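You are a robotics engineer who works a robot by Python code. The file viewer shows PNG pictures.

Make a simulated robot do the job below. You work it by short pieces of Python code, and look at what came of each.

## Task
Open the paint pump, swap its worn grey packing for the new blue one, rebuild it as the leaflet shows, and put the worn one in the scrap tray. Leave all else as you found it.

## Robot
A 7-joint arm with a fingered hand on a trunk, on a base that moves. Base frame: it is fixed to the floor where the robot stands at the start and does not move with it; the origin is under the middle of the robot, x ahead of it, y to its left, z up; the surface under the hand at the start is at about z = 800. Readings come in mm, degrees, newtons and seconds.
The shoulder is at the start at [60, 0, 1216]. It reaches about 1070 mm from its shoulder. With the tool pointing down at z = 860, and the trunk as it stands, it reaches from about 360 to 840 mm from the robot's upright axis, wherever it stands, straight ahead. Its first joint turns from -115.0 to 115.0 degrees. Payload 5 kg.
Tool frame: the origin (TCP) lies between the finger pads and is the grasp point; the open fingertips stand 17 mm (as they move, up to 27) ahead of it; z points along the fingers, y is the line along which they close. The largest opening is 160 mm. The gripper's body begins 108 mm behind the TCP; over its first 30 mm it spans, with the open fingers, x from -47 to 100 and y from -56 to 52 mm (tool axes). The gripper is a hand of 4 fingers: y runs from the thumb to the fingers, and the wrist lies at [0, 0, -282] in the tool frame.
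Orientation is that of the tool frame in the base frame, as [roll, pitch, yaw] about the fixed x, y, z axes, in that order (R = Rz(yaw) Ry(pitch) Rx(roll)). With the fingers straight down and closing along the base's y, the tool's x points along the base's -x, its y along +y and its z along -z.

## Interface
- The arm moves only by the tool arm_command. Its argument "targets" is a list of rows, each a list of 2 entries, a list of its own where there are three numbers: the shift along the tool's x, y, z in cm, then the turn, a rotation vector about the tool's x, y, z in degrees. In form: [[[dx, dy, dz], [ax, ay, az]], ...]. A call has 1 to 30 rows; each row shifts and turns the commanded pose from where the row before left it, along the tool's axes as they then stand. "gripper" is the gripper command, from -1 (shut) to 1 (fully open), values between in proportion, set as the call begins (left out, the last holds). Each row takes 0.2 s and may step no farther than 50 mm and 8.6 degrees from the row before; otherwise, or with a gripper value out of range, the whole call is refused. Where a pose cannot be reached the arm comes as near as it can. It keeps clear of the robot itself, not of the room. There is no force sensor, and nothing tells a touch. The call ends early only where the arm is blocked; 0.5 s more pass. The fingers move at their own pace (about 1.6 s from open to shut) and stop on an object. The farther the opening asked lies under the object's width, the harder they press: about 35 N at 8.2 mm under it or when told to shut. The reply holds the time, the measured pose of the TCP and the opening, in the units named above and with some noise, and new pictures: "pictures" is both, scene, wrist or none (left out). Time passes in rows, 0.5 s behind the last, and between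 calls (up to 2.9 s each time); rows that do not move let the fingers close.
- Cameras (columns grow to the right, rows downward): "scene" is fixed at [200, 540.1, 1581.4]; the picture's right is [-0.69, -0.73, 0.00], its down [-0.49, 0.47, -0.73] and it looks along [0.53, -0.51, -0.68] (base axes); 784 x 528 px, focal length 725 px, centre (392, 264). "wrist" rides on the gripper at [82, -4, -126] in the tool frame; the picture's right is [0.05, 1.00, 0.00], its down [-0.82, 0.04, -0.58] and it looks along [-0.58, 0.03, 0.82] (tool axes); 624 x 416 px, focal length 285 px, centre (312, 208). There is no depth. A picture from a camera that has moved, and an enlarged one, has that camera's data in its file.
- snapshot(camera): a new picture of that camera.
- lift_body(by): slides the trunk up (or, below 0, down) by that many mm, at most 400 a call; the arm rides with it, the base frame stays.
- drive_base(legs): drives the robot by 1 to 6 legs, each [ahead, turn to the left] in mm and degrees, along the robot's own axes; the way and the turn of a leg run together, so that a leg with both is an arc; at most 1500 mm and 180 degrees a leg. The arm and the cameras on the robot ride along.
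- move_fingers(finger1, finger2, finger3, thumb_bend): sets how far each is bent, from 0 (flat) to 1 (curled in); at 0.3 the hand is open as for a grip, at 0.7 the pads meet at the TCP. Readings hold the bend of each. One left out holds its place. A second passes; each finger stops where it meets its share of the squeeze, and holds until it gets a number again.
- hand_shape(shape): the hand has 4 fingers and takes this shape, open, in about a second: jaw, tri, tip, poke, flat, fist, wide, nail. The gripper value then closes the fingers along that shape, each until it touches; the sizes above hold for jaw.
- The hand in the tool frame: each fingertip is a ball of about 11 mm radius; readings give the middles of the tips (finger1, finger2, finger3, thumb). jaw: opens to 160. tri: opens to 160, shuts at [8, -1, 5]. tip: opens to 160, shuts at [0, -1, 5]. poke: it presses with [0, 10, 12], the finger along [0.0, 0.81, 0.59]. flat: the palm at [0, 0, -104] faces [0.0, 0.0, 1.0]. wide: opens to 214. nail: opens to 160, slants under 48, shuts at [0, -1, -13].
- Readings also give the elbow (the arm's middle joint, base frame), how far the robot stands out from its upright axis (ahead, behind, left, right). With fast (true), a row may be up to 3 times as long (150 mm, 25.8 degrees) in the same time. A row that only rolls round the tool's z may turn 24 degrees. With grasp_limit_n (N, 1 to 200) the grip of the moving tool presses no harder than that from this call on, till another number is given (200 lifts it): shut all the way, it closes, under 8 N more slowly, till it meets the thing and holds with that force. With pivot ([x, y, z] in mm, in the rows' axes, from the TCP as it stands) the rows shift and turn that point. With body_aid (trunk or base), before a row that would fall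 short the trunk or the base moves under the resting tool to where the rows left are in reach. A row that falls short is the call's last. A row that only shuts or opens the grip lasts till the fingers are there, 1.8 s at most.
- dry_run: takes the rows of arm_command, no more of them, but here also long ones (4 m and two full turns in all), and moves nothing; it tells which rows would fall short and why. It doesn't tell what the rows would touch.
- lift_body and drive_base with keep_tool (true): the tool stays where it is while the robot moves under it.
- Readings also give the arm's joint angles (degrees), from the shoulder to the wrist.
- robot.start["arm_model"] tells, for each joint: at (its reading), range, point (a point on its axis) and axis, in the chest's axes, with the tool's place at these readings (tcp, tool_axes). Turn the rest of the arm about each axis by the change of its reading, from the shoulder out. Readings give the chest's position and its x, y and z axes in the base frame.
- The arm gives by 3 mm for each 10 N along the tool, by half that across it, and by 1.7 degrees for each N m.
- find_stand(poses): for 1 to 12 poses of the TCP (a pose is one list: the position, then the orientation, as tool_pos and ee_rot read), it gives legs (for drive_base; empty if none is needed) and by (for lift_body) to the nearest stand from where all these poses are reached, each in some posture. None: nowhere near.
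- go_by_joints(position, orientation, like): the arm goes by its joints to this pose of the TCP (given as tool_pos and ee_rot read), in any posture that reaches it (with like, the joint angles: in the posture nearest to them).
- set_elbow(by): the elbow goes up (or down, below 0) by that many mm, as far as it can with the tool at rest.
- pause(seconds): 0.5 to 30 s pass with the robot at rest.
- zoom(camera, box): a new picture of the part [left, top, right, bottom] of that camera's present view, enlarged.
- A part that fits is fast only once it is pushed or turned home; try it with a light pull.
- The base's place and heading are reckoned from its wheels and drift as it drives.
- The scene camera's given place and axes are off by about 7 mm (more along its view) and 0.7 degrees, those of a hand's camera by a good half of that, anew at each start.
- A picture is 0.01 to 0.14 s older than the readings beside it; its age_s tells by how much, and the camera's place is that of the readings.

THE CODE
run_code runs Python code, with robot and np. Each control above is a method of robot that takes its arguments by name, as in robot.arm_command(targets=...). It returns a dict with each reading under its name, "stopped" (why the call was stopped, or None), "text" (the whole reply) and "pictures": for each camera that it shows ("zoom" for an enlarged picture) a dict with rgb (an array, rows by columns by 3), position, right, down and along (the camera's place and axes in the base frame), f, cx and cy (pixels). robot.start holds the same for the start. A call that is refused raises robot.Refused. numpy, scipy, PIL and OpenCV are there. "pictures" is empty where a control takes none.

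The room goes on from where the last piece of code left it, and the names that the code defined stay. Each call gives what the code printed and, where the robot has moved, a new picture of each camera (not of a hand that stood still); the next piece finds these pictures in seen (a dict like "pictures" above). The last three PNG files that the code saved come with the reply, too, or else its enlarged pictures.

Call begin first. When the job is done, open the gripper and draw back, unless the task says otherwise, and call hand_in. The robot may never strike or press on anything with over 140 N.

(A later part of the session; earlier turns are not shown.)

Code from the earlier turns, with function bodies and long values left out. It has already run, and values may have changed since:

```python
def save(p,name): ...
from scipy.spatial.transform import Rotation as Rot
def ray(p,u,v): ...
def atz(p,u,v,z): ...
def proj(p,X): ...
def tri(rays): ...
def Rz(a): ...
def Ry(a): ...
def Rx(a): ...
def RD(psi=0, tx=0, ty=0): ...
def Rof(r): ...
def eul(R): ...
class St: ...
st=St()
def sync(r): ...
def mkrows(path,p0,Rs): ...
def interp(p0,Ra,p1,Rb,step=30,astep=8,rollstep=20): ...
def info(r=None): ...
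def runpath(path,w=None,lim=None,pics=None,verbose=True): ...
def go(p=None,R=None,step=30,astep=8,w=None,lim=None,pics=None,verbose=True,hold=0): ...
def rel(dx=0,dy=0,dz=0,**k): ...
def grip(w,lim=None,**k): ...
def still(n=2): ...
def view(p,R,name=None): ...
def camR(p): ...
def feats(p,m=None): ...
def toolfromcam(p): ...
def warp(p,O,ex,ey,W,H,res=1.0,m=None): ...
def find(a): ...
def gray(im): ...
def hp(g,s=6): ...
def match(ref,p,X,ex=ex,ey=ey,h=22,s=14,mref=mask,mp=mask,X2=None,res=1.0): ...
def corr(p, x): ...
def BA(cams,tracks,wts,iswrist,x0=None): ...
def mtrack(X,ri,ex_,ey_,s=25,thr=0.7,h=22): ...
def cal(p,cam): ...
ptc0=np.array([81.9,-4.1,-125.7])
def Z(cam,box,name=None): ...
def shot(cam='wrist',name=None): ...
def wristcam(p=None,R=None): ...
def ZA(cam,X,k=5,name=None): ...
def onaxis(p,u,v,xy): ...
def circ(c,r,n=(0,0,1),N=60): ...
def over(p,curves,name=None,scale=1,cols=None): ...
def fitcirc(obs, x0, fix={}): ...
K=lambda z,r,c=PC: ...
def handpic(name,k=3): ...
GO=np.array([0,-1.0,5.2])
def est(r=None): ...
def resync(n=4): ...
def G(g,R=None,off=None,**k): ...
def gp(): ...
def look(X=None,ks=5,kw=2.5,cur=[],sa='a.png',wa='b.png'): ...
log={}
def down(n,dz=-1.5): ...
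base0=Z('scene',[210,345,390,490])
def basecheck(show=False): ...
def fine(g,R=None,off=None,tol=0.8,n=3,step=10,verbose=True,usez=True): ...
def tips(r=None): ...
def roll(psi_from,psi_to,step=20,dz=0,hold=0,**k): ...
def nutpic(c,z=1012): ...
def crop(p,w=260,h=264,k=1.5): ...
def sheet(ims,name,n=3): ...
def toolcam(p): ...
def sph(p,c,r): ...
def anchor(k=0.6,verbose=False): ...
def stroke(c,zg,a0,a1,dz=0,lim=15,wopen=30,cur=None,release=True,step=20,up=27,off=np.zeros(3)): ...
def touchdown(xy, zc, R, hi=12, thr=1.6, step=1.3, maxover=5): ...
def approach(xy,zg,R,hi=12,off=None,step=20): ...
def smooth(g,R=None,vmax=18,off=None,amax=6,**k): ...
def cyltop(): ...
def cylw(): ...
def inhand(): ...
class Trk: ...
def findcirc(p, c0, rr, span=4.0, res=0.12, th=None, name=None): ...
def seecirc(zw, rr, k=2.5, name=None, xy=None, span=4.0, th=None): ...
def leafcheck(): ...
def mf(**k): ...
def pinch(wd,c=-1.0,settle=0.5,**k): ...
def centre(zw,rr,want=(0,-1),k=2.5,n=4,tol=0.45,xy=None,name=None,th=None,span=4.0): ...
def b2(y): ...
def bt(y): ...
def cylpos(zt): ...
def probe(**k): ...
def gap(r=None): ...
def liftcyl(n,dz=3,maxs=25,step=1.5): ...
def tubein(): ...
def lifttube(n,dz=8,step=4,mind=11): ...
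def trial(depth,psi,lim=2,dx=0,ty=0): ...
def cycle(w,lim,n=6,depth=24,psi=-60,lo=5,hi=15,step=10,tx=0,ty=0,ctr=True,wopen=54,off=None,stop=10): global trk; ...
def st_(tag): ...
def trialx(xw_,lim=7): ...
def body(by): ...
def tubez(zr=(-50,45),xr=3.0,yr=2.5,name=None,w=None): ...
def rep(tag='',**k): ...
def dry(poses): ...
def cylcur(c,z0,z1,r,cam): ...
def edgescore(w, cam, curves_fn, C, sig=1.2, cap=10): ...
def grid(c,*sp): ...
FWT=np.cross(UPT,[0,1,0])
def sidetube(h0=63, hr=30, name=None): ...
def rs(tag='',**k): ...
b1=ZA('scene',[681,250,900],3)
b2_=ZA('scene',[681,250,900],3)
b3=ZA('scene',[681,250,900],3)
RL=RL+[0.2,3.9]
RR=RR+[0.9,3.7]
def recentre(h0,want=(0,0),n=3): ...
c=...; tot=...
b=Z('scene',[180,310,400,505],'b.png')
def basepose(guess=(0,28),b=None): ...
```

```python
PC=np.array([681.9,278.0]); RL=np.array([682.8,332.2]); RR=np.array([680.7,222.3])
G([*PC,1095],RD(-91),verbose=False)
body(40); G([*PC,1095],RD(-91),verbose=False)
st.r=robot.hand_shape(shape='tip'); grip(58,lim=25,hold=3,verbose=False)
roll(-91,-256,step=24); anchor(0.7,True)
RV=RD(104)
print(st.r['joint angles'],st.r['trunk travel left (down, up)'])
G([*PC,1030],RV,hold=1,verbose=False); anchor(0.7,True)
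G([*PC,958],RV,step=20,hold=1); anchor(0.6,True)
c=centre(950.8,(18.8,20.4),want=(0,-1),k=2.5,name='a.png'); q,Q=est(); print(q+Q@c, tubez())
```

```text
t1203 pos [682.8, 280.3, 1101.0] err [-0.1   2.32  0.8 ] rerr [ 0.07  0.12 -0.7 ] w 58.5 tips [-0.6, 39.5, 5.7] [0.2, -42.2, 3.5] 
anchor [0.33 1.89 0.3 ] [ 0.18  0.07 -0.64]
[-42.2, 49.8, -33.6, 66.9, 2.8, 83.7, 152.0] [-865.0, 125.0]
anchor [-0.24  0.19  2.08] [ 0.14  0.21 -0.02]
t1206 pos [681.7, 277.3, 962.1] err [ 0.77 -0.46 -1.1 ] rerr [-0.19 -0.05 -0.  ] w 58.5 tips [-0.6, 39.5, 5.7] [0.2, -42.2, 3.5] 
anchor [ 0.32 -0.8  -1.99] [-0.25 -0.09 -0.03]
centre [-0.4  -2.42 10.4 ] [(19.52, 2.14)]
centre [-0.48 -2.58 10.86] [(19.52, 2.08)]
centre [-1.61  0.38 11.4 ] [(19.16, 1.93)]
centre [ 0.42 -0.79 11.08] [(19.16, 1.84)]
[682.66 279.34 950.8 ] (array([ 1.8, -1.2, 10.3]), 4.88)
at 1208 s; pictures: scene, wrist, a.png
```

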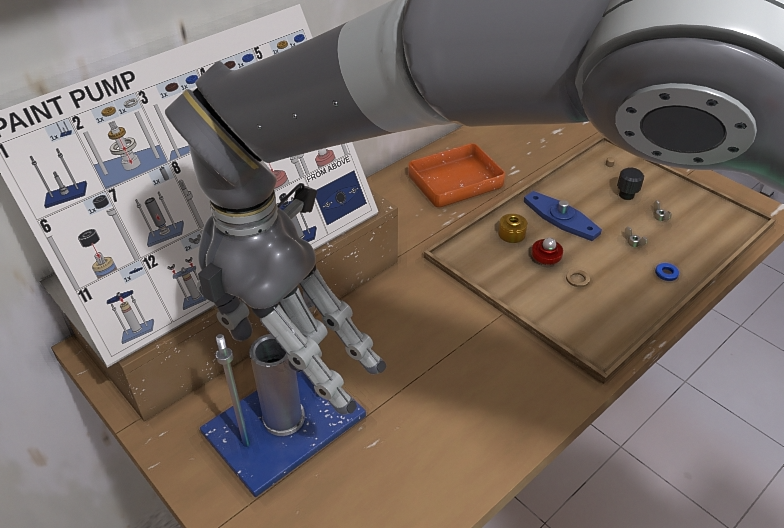

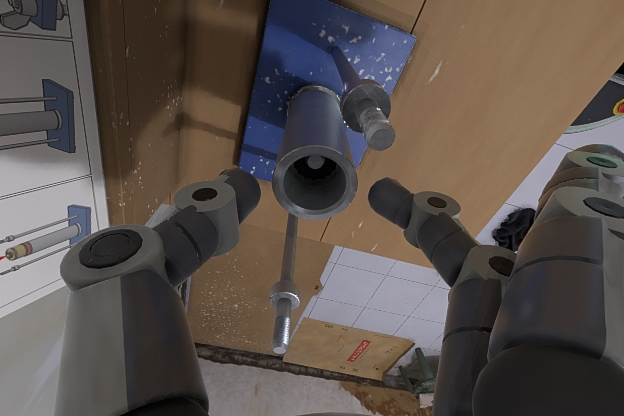

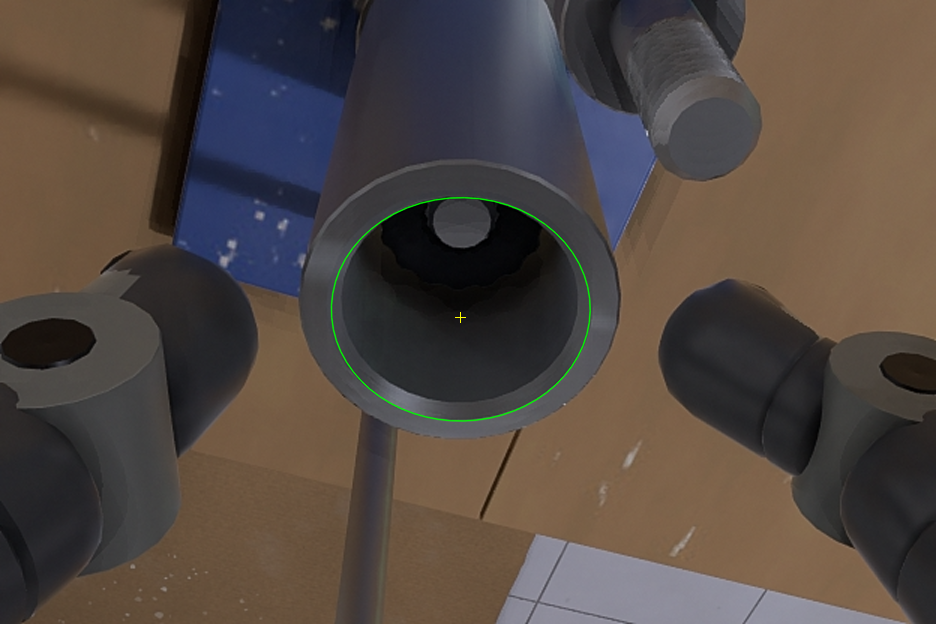

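```python
body(-48); print(gp()); c=rep('down'); 
def kh():
    c,pk,q,Q=seecirc(950.8,(18.8,20.4),2.0); return c,pk
print(kh(), st.r['joint angles'])
def fastlift(steps,fast=True):
    path=[];p=st.p.copy()
    for s in steps: p=p+[0,0,s]; path.append((p.copy(),st.R))
    r=robot.arm_command(targets=mkrows(path,st.p,st.R),fast=fast); st.r=r
    if r['stopped']: print('STOP',r['stopped']); sync(r)
    else: st.p=p
    return r
q0,Q0=est(); t0=st.r['time']; p_lo=st.p.copy()
fastlift([70,80,30]); q1,Q1=est(); print(st.r['time']-t0,q1-q0,Rot.from_matrix(Q1@Q0.T).as_rotvec(degrees=True),st.r['joint angles'],st.r['chest position'])
st.r=robot.pause(seconds=0.5); q1,Q1=est(); print(q1-q0)
```

```text
[682.87 279.76 908.8 ]
down gap 58.7 w 58.5 X [  0.2   -1.8  -35.15] 4.9 depth 40.3 lift -0.1 [-0.6, 39.5, 5.7] [0.2, -42.2, 3.5]
(array([  0.74,  -1.58, -35.84]), [(19.28, 1.88)]) [-41.1, 59.2, -29.7, 70.8, 11.6, 67.4, 155.1]
1.099999999999909 [  2.03  -5.11 177.99] [-0.08 -0.09  0.02] [-42.2, 47.8, -34.4, 64.8, -0.4, 88.4, 150.2] [0.7, 0.5, 1210.1]
[  2.34  -5.23 177.69]
at 1210 s; pictures: scene, wrist, 1922_zoom.png, 1924_zoom.png
```

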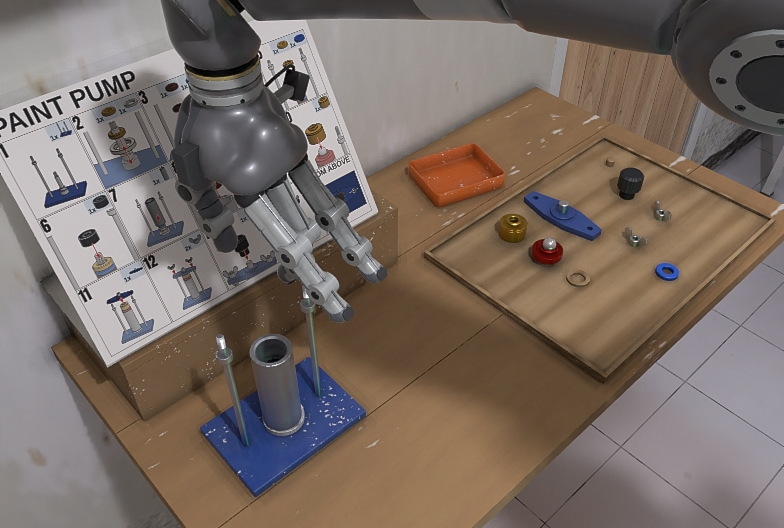

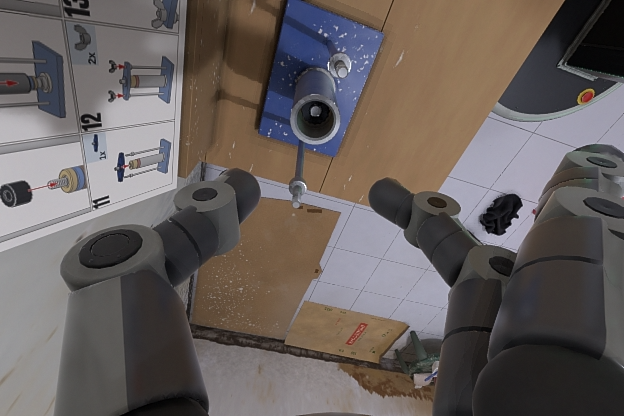

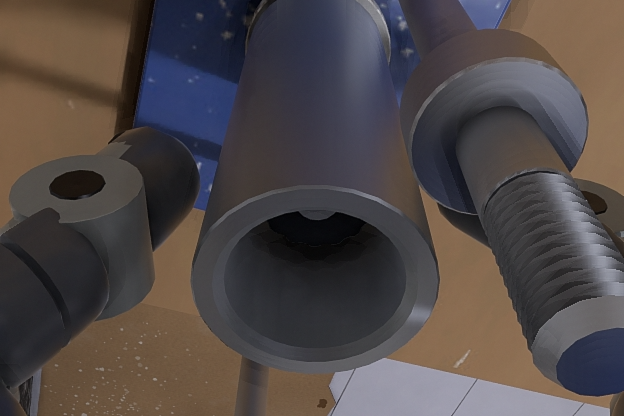

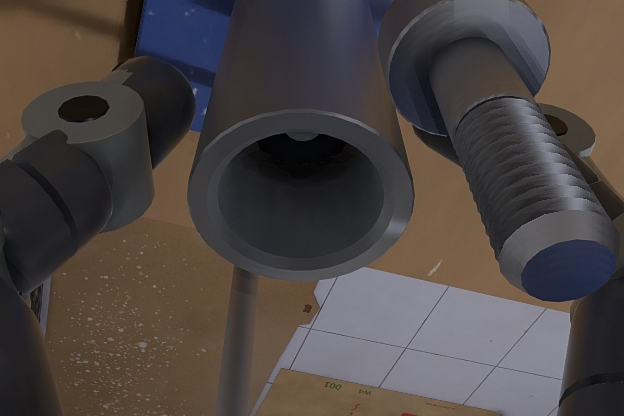

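```python
r=robot.set_elbow(by=60); st.r=r; print(r['joint angles'],r['elbow'],r['stopped']); anchor(0.7,True)
G([682.6,279.3,1050],RV,hold=1,verbose=False); anchor(0.5,True)
def est2(n=1):
    q,Q=est(); return q+Q@GO
grip(64,verbose=False)
G([682.6,279.3,958],RV,step=25,hold=1,verbose=False); print(est2(),st.r['joint angles'])
c,pk,q,Q=seecirc(950.8,(18.8,20.4),2.5); print(c)
go(st.p+st.R@np.array([c[0],c[1]+1,0])*0.8,verbose=False)
for k in range(2):
    rel(dz=908-gp()[2],step=15,verbose=False); rel(dz=3,hold=1,verbose=False); g0=est2(); print('start',g0,st.r['joint angles'],tubez()[0])
    for s in (40,40,40,60):
        fastlift([s]); print('  ',est2()-g0,st.r['joint angles'])
    rel(dz=958-gp()[2],step=30,hold=1,verbose=False); print('back',est2())
```

```text
[-28.7, 44.1, -8.9, 64.4, -18.6, 85.5, 161.6] [324.7, 136.1, 1459.2] None
anchor [ 1.56 -5.76 -2.03] [-0.15 -0.11  0.01]
anchor [ 0.09  4.09 -0.58] [-0.32 -0.07 -0.01]
[680.83 283.26 959.79] [-31.5, 51.7, -11.8, 70.4, -8.5, 69.3, 165.6]
[ 3.62 -1.78 14.2 ]
start [683.59 277.36 911.88] [-32.9, 56.1, -15.6, 70.7, -1.7, 65.0, 163.2] [ -2.9   -1.5  -31.95]
   [-0.6   0.48 39.27] [-33.5, 52.8, -16.6, 70.7, -3.3, 69.0, 162.1]
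   [-0.77 -1.73 81.34] [-33.9, 49.8, -17.6, 70.0, -5.2, 73.6, 160.6]
   [ -4.13  -0.28 124.26] [-34.6, 46.8, -18.6, 69.0, -7.4, 78.6, 159.2]
   [ -0.95  -2.31 183.61] [-34.6, 44.2, -19.8, 64.8, -11.0, 87.2, 156.5]
back [683.53 277.34 962.26]
start [682.51 278.76 913.84] [-33.4, 56.1, -16.2, 70.6, -1.1, 65.3, 162.9] [  0.7   -1.7  -31.95]
   [-0.67 -0.9  37.33] [-33.9, 52.9, -17.2, 70.9, -2.6, 68.9, 161.8]
   [ 0.02 -0.94 79.84] [-33.6, 49.7, -16.8, 70.0, -5.8, 73.5, 161.2]
   [ -0.4    0.18 119.98] [-34.0, 47.4, -17.7, 68.1, -7.9, 78.7, 159.7]
   [ -1.16  -1.73 180.91] [-34.4, 44.3, -19.0, 64.7, -11.4, 87.0, 157.1]
back [682.87 278.73 960.91]
at 1227 s; pictures: scene, wrist, 1939_zoom.png, 1944_zoom.png, 1958_zoom.png
```

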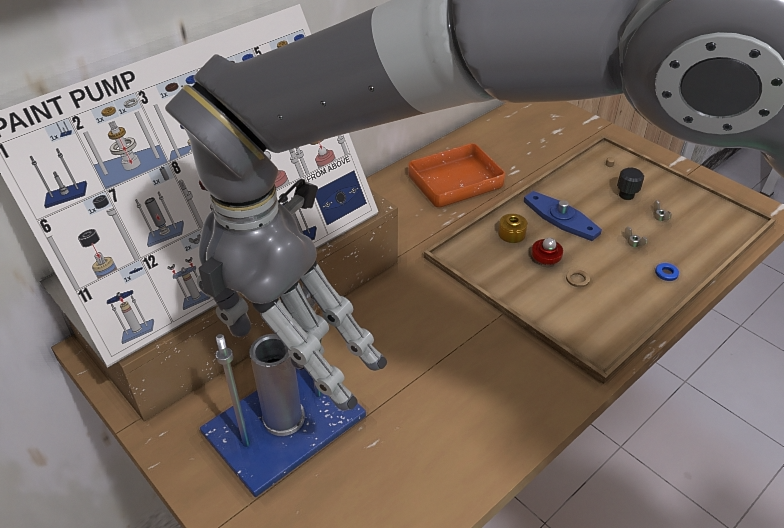

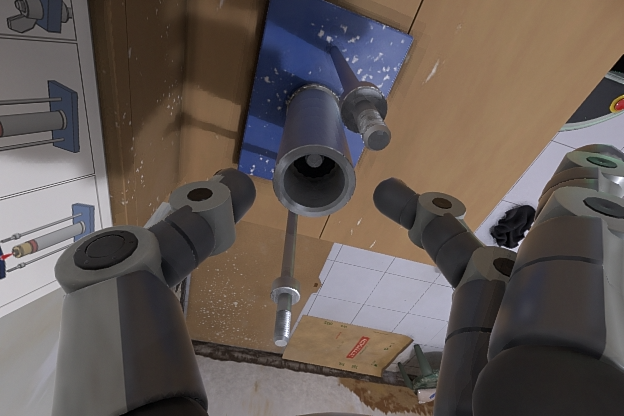

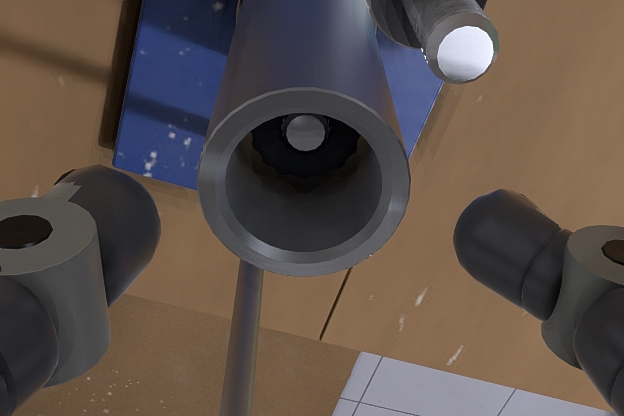

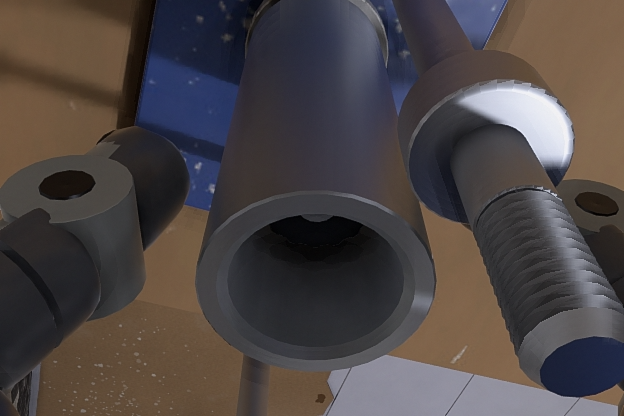

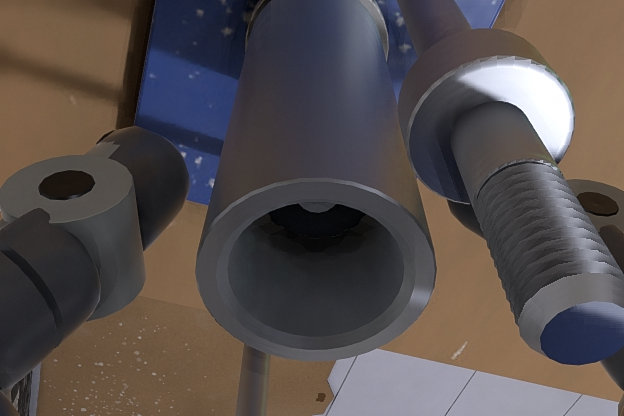

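```python
RV=RD(99)
G([*gp()[:2],958],RV,hold=1,verbose=False); grip(58,verbose=False)
rel(dz=907-gp()[2],step=15,verbose=False); rel(dz=2,hold=1,verbose=False)
def kh2(name=None):
    q,Q=est(); zt=q[2]-950.8; c,s=tubez(zr=(zt,zt+0.1),xr=5,yr=4,name=name)
    # tubez refines z as well: project back to the known height along the view ray
    o=ptc0; c2=o+(c-o)*(zt-o[2])/(c[2]-o[2]); return c,c2,s
for i in range(5):
    c,c2,s=kh2('a.png'); d=np.array([0.6*c2[0]+0.4*c[0],c2[1]+1,0]); print(c,c2,s,est2())
    if np.abs(d).max()<0.5: break
    go(st.p+st.R@d*0.8,hold=1,verbose=False)
```

```text
[  2.6   -1.7  -35.53] [  2.6   -1.7  -35.53] 4.81 [681.48 280.4  910.07]
[ -0.    -0.9  -35.52] [  0.54  -0.92 -36.12] 4.79 [682.62 278.02 909.48]
at 1231 s; pictures: scene, wrist, a.png
```

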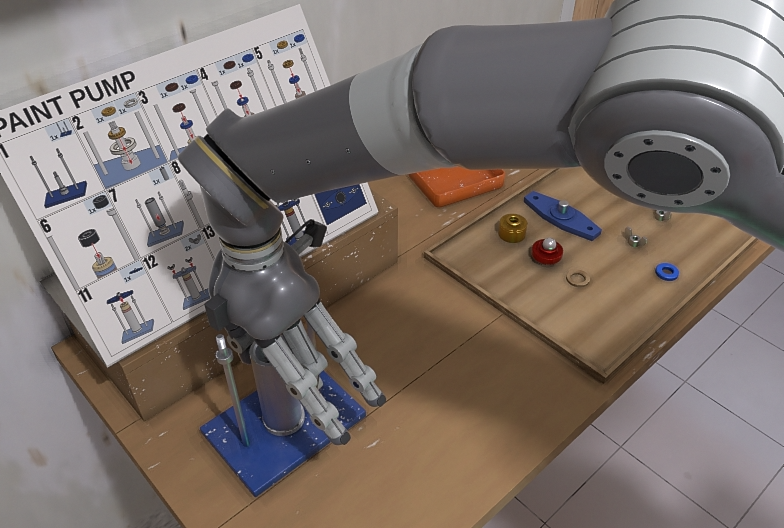

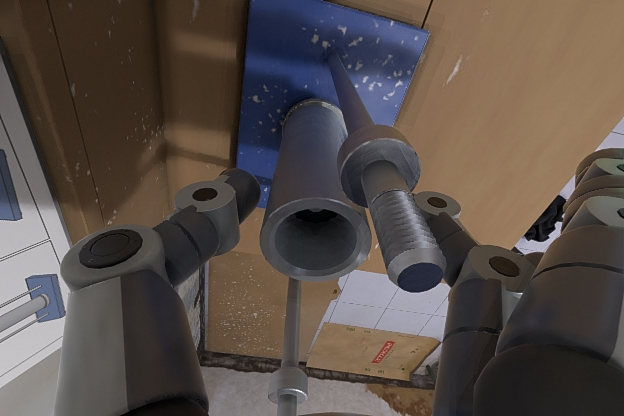

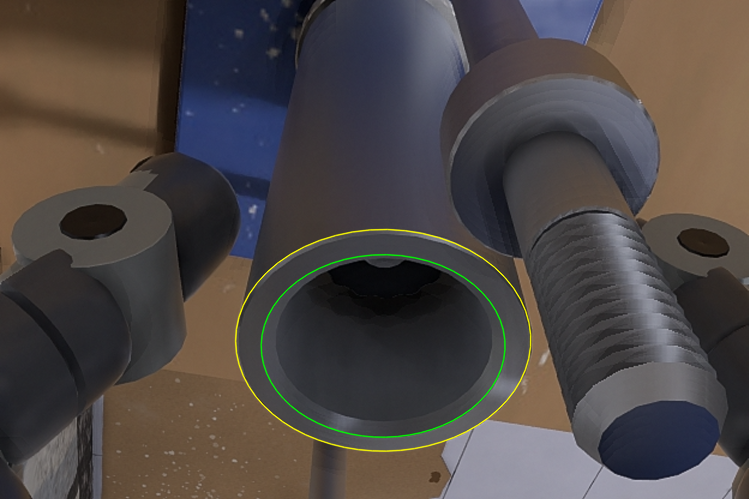

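```python
grip(0,lim=10,hold=6,verbose=False); c=rep('10N',xr=8)
if abs(c[0])<3:
    grip(0,lim=25,hold=4,verbose=False); c=rep('25N',xr=8)
if abs(c[0])<3:
    mf(finger1=b2(26),finger3=b2(26)); c=rep('cage26',xr=8); print(st.r['fingertips'])
    mf(finger1=b2(19),finger3=b2(19)); c=rep('cage19',xr=8); print(st.r['fingertips'])
```

```text
10N gap 41.3 w 41.7 X [ -1.    -0.9  -34.75] 4.85 depth 39.9 lift -1.4 [0.4, 30.5, 6.3] [-1.1, -33.8, 4.8]
25N gap 40.8 w 40.6 X [  0.5   -0.8  -36.15] 4.85 depth 41.3 lift -0.2 [-0.1, 30.2, 6.1] [-0.5, -33.6, 4.0]
cage26 gap 40.8 w 78.6 X [ -1.1  -0.7 -34.9] 4.87 depth 40.1 lift -1.5 [-0.1, 30.2, 6.1] [-0.5, -33.6, 4.0]
[[29.6, 54.5, 12.8], [-0.1, 30.2, 6.1], [-30.9, 73.2, 14.6], [-0.5, -33.6, 4.0]]
cage19 gap 40.8 w 48.7 X [  0.6   -0.8  -36.15] 4.83 depth 41.3 lift -0.2 [-0.1, 30.2, 6.1] [-0.5, -33.6, 4.0]
[[30.1, 23.1, 7.4], [-0.1, 30.2, 6.1], [-29.4, 50.8, 16.5], [-0.5, -33.6, 4.0]]
at 1237 s; pictures: scene, wrist, 1985_zoom.png, 1987_zoom.png, 1989_zoom.png
```

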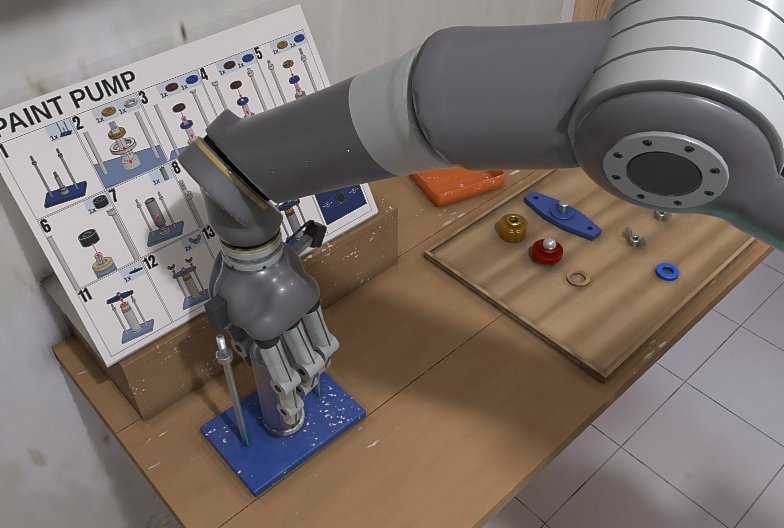

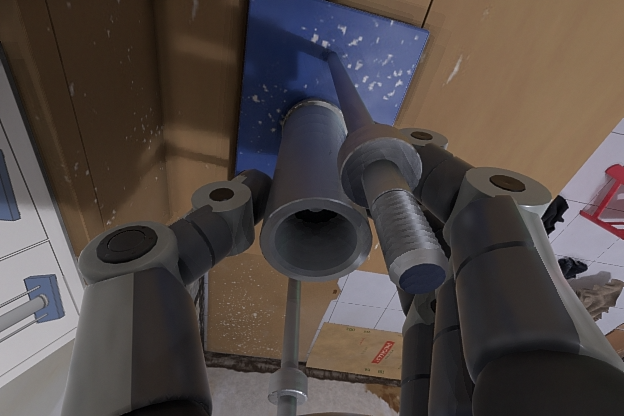

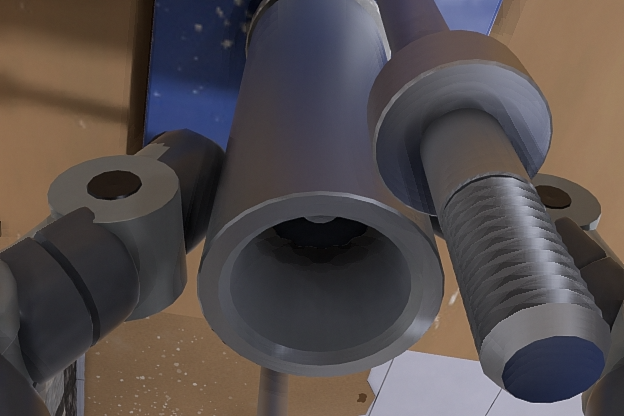

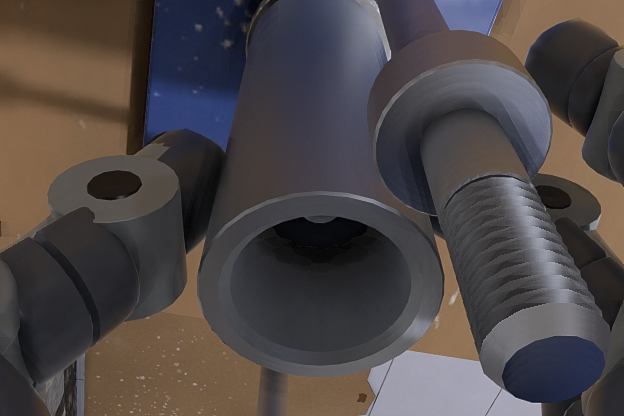

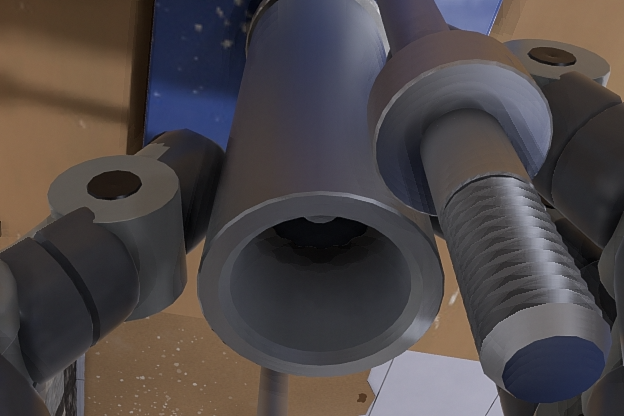

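```python
for i in range(2):
    st.r=robot.pause(seconds=1.5); c=rep('wait',xr=8); print(st.r['fingertips'],st.r['bend'],b2(19))
b=ZA('scene',[*PC,920],3.5,'b.png')
```

```text
wait gap 40.8 w 48.3 X [  0.5   -0.8  -36.15] 4.83 depth 41.3 lift -0.2 [-0.1, 30.2, 6.1] [-0.5, -33.6, 4.0]
[[29.8, 22.7, 7.2], [-0.1, 30.2, 6.1], [-30.6, 49.9, 17.1], [-0.5, -33.6, 4.0]] [0.64, 0.6, 0.48, 0.6] 0.6593908629441624
wait gap 40.8 w 48.3 X [  0.4   -0.8  -36.15] 4.83 depth 41.3 lift -0.2 [-0.1, 30.2, 6.1] [-0.5, -33.6, 4.0]
[[29.8, 22.7, 7.2], [-0.1, 30.2, 6.1], [-30.6, 49.9, 17.1], [-0.5, -33.6, 4.0]] [0.64, 0.6, 0.48, 0.6] 0.6593908629441624
at 1240 s; pictures: scene, wrist, b.png
```

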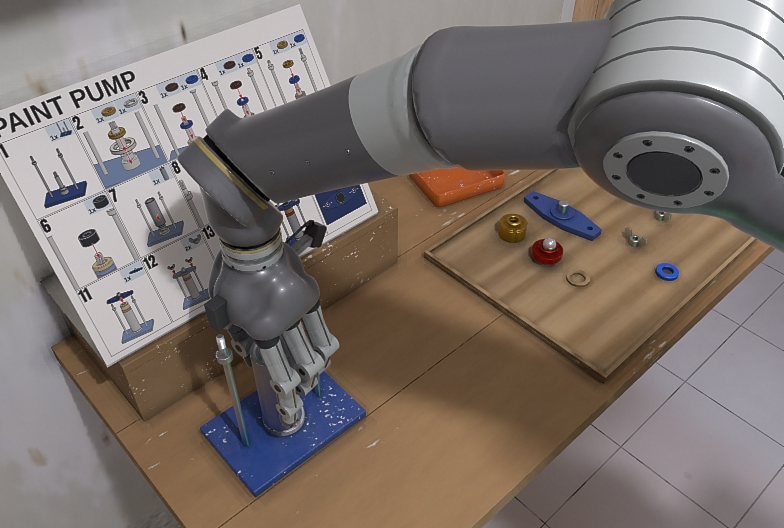

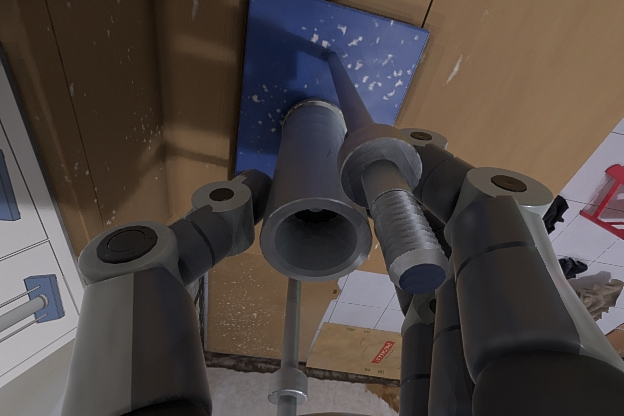

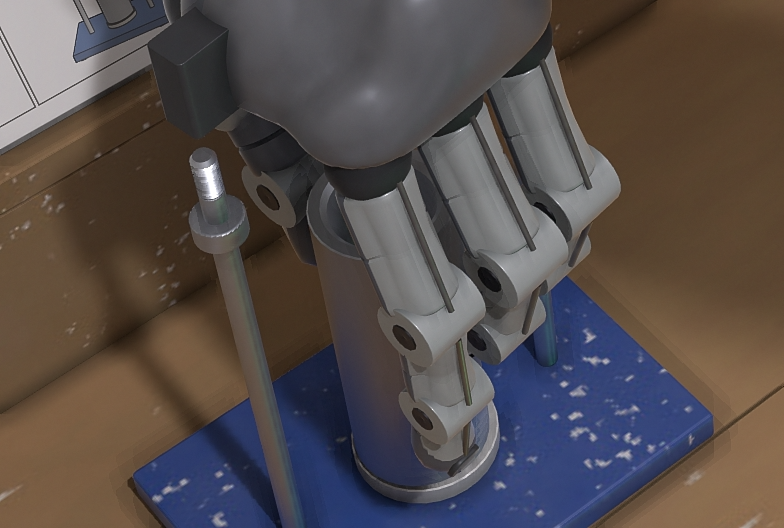

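```python
for i in range(2):
    mf(finger1=b2(19),finger3=b2(19)); print(st.r['fingertips'],st.r['bend'])
c=rep('cage',xr=8)
b=ZA('scene',[*PC,920],3.5,'b.png')
```

```text
[[29.9, 20.6, 6.0], [-0.1, 30.2, 6.1], [-29.7, 39.4, 14.7], [-0.5, -33.6, 4.0]] [0.65, 0.6, 0.53, 0.6]
[[29.9, 20.6, 6.0], [-0.1, 30.2, 6.1], [-30.3, 29.1, 11.1], [-0.5, -33.6, 4.0]] [0.65, 0.6, 0.6, 0.6]
cage gap 40.8 w 47.0 X [ -1.1  -0.8 -34.9] 4.96 depth 40.1 lift -1.5 [-0.1, 30.2, 6.1] [-0.5, -33.6, 4.0]
at 1241 s; pictures: scene, wrist, b.png
```

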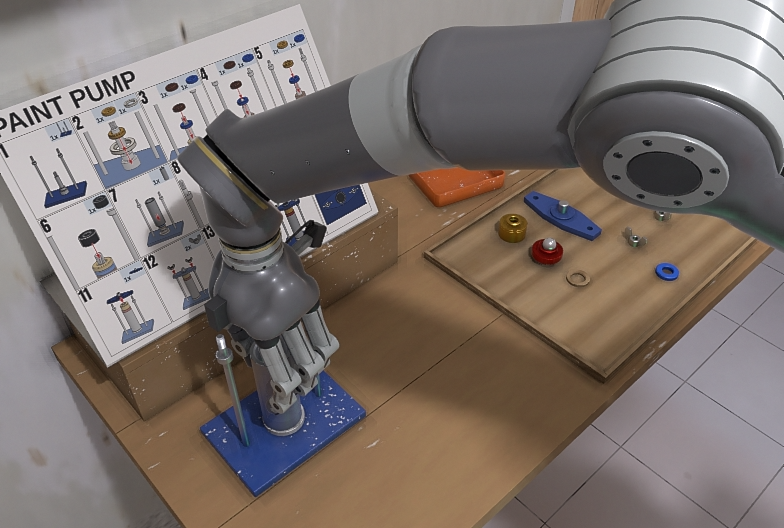

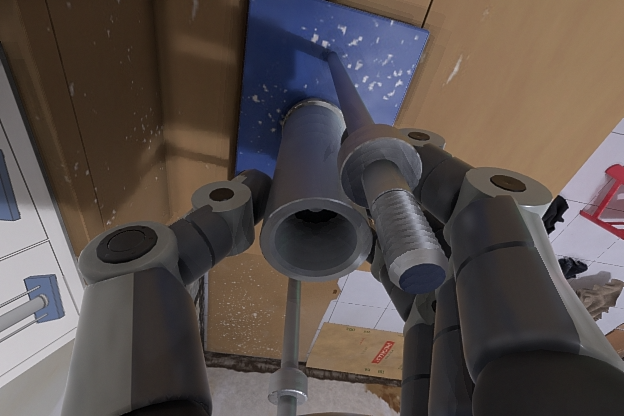

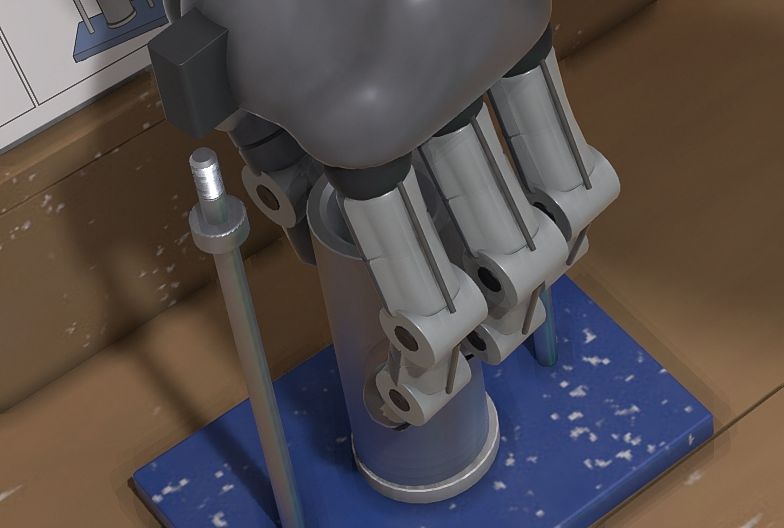

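```python
for i in range(3):
    if st.r['fingertips'][2][1]<21.5: break
    mf(finger3=b2(19)); print(st.r['fingertips'],st.r['bend'])
c=rep('cage',xr=8)
if abs(c[0])<2.5 and st.r['fingertips'][2][1]<24:
    g0=est2(); path=[]; p=st.p.copy()
    for s in ([0.4,0.5,70],[0.4,0.5,80],[0,0,30]): p=p+s; path.append((p.copy(),st.R))
    r=robot.arm_command(targets=mkrows(path,st.p,st.R),fast=True); st.r=r; st.p=p; print(r['stopped'],est2()-g0,r['fingertips'])
    c=rep('up',xr=8,name='a.png')
    b=ZA('scene',[*PC,950],2.5,'b.png')
```

```text
[[29.9, 20.6, 6.0], [-0.1, 30.2, 6.1], [-29.8, 21.0, 6.4], [-0.5, -33.6, 4.0]] [0.65, 0.6, 0.65, 0.6]
cage gap 40.8 w 47.0 X [ -1.1  -0.8 -34.9] 4.92 depth 40.1 lift -1.5 [-0.1, 30.2, 6.1] [-0.5, -33.6, 4.0]
None [ -0.08   1.87 181.52] [[29.9, 20.6, 6.0], [-0.2, 26.7, 5.8], [-30.0, 19.9, 6.9], [0.3, -30.3, 3.2]]
up gap 34.0 w 44.5 X [ -1.1   -1.9  -33.05] 5.02 depth 38.2 lift 178.2 [-0.2, 26.7, 5.8] [0.3, -30.3, 3.2]
at 1243 s; pictures: scene, wrist, a.png, b.png
```

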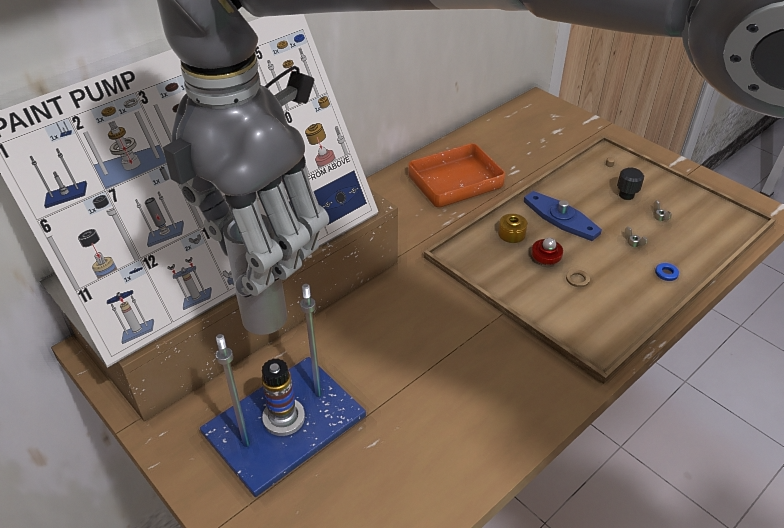

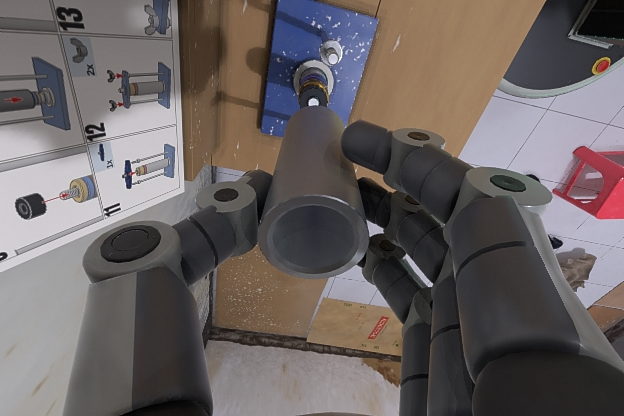

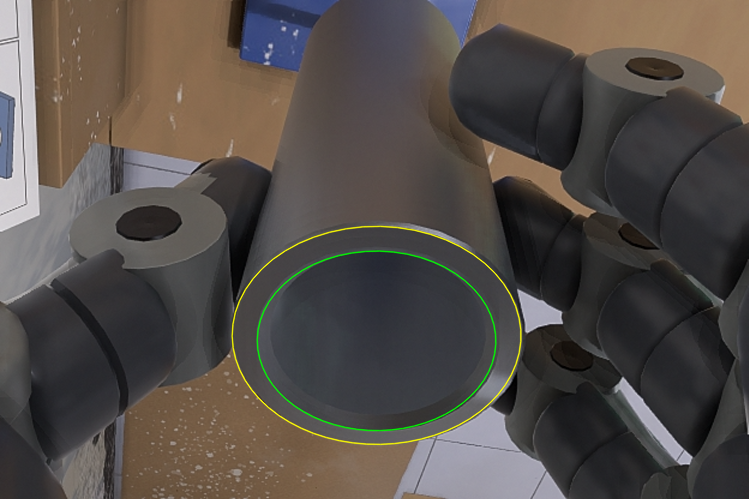

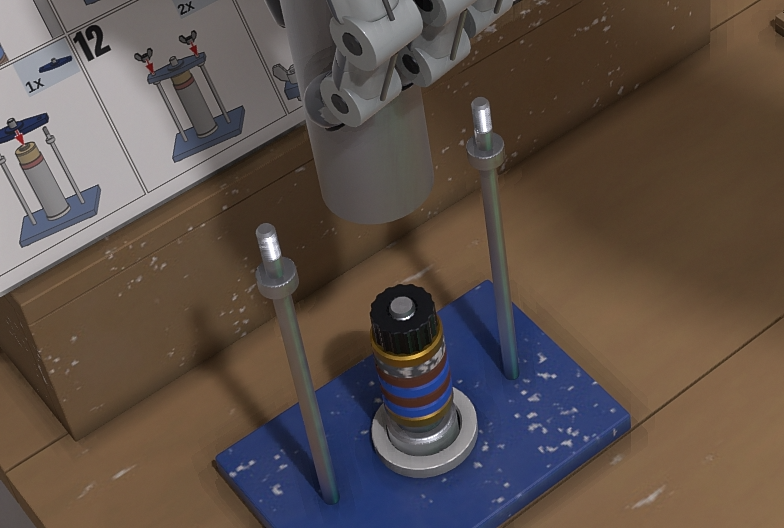

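```python
log['stack_s']=ZA('scene',[*PC,880],6)
anchor(0.6,True); g=gp()
smooth([590,g[1],g[2]-5],RV,vmax=20); c=rep('out',xr=8)
smooth([545,g[1]-10,915],RV,vmax=25); c=rep('low',xr=8)
anchor(0.6,True)
smooth([520,120,908],RV,vmax=25); c=rep('there',xr=8)
anchor(0.6,True)
b=ZA('scene',[520,120,860],3,'b.png'); save(log['stack_s'],'a.png')
```

```text
anchor [-3.25  4.47  1.49] [ 0.14  0.15 -0.01]
t1245 pos [590.4, 277.0, 1091.5] err [ 1.39 -1.2   1.41] rerr [0.08 0.11 0.  ] w 44.5 tips [-0.2, 26.7, 5.8] [0.3, -30.3, 3.2] 
out gap 34.0 w 44.5 X [ -0.7  -1.7 -33.5] 4.86 depth 38.7 lift 174.2 [-0.2, 26.7, 5.8] [0.3, -30.3, 3.2]
t1248 pos [545.2, 267.6, 921.4] err [ 1.19 -0.6   1.2 ] rerr [ 0.07  0.21 -0.1 ] w 44.5 tips [-0.2, 26.7, 5.8] [0.3, -30.3, 3.2] 
low gap 34.0 w 44.5 X [ -1.3  -1.8 -32.9] 5.1 depth 38.1 lift 3.5 [-0.2, 26.7, 5.8] [0.3, -30.3, 3.2]
anchor [ 0.75 -0.92  0.12] [ 0.06  0.22 -0.05]
t1250 pos [520.1, 118.1, 913.1] err [ 1.09 -1.74 -0.1 ] rerr [-0.1  -0.02  0.  ] w 44.5 tips [-0.2, 26.7, 5.8] [0.3, -30.3, 3.2] 
there gap 34.0 w 44.5 X [ -1.3  -1.8 -32.9] 5.14 depth 38.1 lift -4.8 [-0.2, 26.7, 5.8] [0.3, -30.3, 3.2]
anchor [ 1.05 -1.19  0.15] [-0.11 -0.06 -0.01]
at 1250 s; pictures: scene, wrist, b.png, a.png
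```

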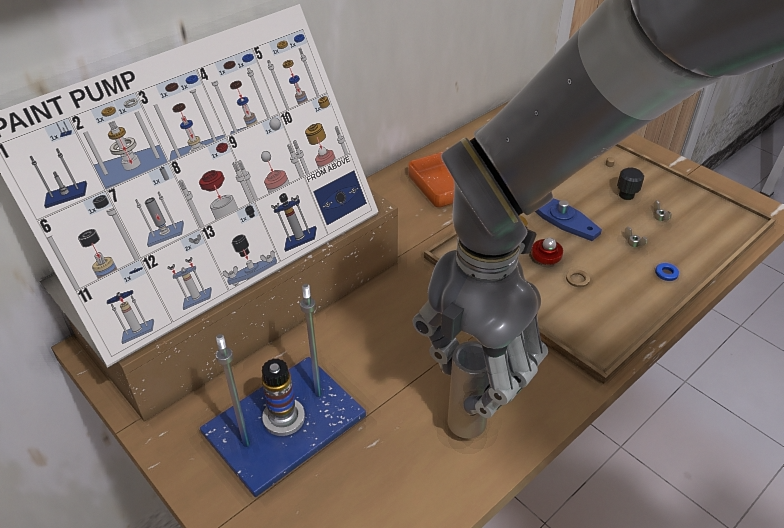

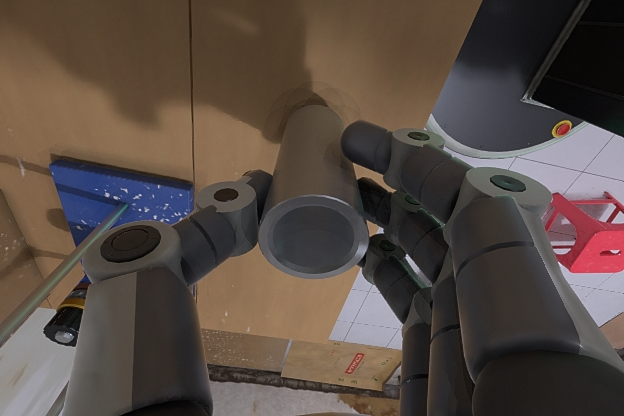

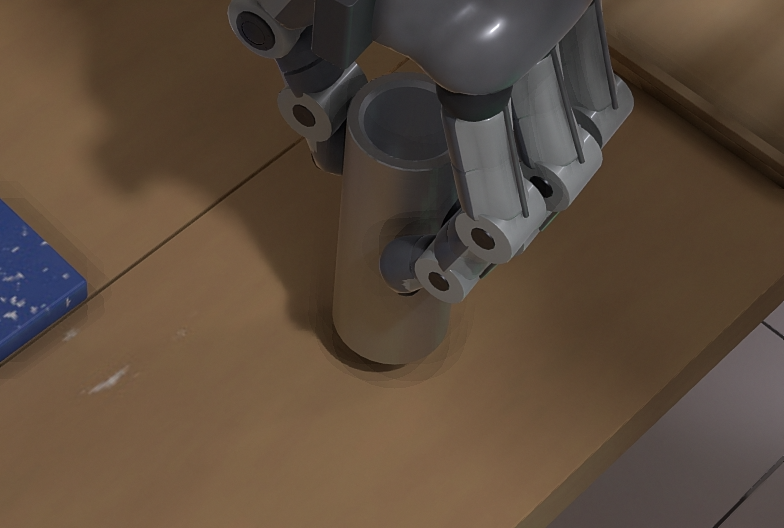

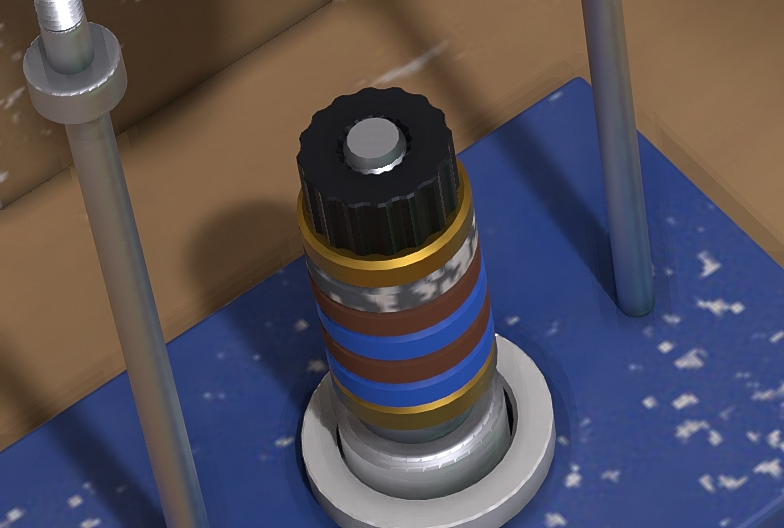

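```python
body(-13); c=rep('-13',xr=5); q,Q=est(); T=q+Q@c; print('top',T,'bottom z',T[2]-126.8)
b=ZA('scene',[520,120,860],3.5)
over(b,[circ([T[0],T[1]-1,T[2]],23.6),circ([T[0],T[1]-1,T[2]-126.8],23.6)],'b.png')
for i in range(4):
    body(-1.5); q,Q=est(); print(gp()[2].round(1),q-st.p,gap())
    if (q-st.p)[2]>1.3: break
c=rep('dn',xr=5)
b=ZA('scene',[520,120,820],6,'c.png')
```

```text
-13 gap 34.0 w 44.5 X [ -1.   -1.8 -33.2] 5.23 depth 38.4 lift -17.9 [-0.2, 26.7, 5.8] [0.3, -30.3, 3.2]
top [521.73 119.36 932.63] bottom z 805.8278148313277
893.6 [-0.17 -0.11 -0.89] 34.0
892.1 [-0.34 -1.14 -0.58] 34.0
890.6 [-0.02 -0.73 -0.36] 34.0
889.1 [-0.85 -1.06 -0.83] 34.0
dn gap 34.0 w 44.5 X [ -1.   -1.8 -33.2] 5.21 depth 38.4 lift -23.5 [-0.2, 26.7, 5.8] [0.3, -30.3, 3.2]
at 1254 s; pictures: scene, wrist, b.png, c.png
```

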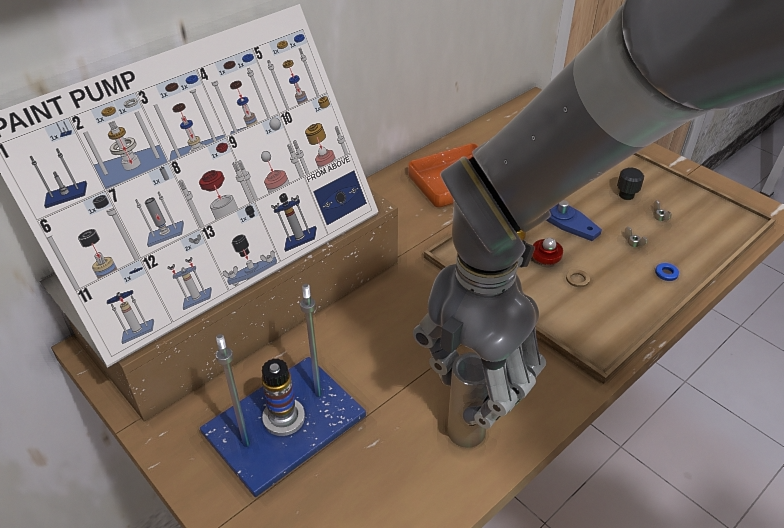

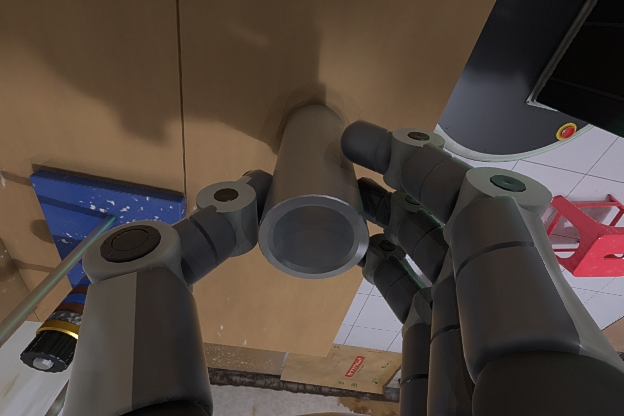

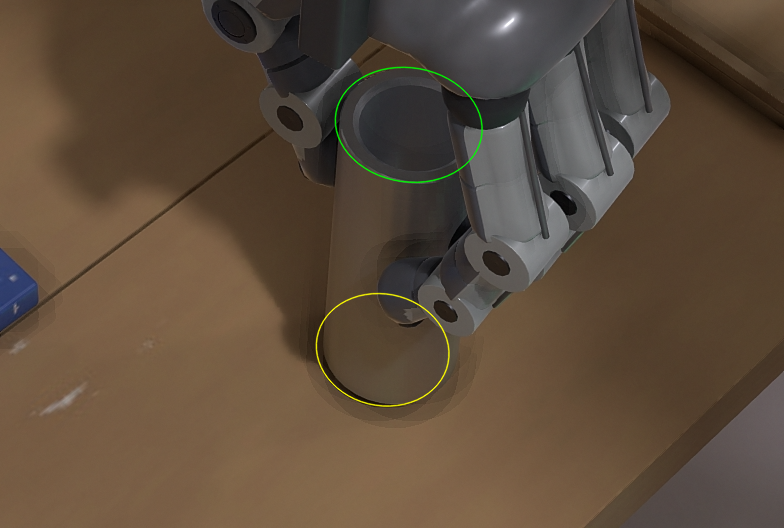

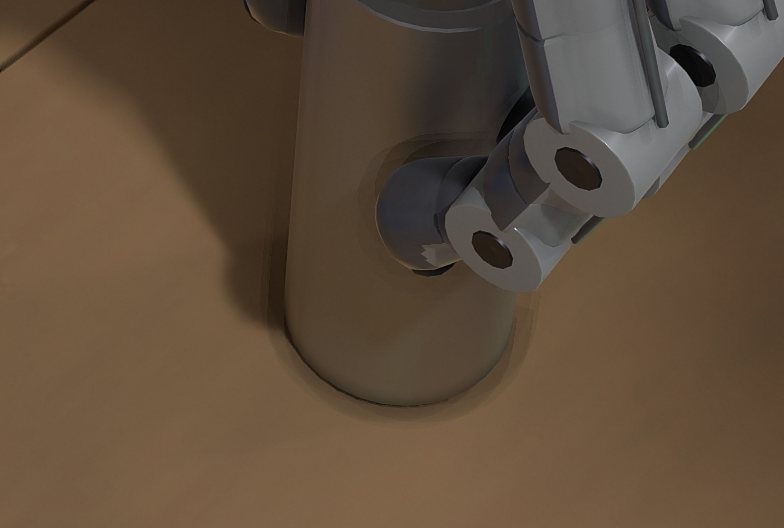

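```python
body(-1.5); q,Q=est(); print(q-st.p); c=rep('dn',xr=5); log['cyl_park']=dict(g=est2(),psi=99)
grip(60,hold=6); c=rep('open',xr=6); q,Q=est(); print(q+Q@c)
log['cyl_park']['top']=q+Q@c
body(70); 
b=ZA('scene',[520,120,860],3.5,'b.png')
print(st.r['trunk travel left (down, up)'])
```

```text
[-1.15 -1.04  0.39]
dn gap 34.0 w 44.5 X [ -1.   -1.8 -33.2] 5.19 depth 38.4 lift -23.3 [-0.2, 26.7, 5.8] [0.3, -30.3, 3.2]
t1257 pos [518.7, 118.2, 894.2] err [-0.94 -0.93  1.41] rerr [-0.07  0.    0.  ] w 60.7 tips [-0.4, 39.8, 6.0] [0.3, -43.5, 3.8] 
open gap 60.3 w 60.7 X [ -0.6  -0.9 -33.3] 4.87 depth 38.5 lift -23.3 [-0.4, 39.8, 6.0] [0.3, -43.5, 3.8]
[519.36 118.98 926.38]
[-867.0, 123.0]
at 1258 s; pictures: scene, wrist, b.png
```

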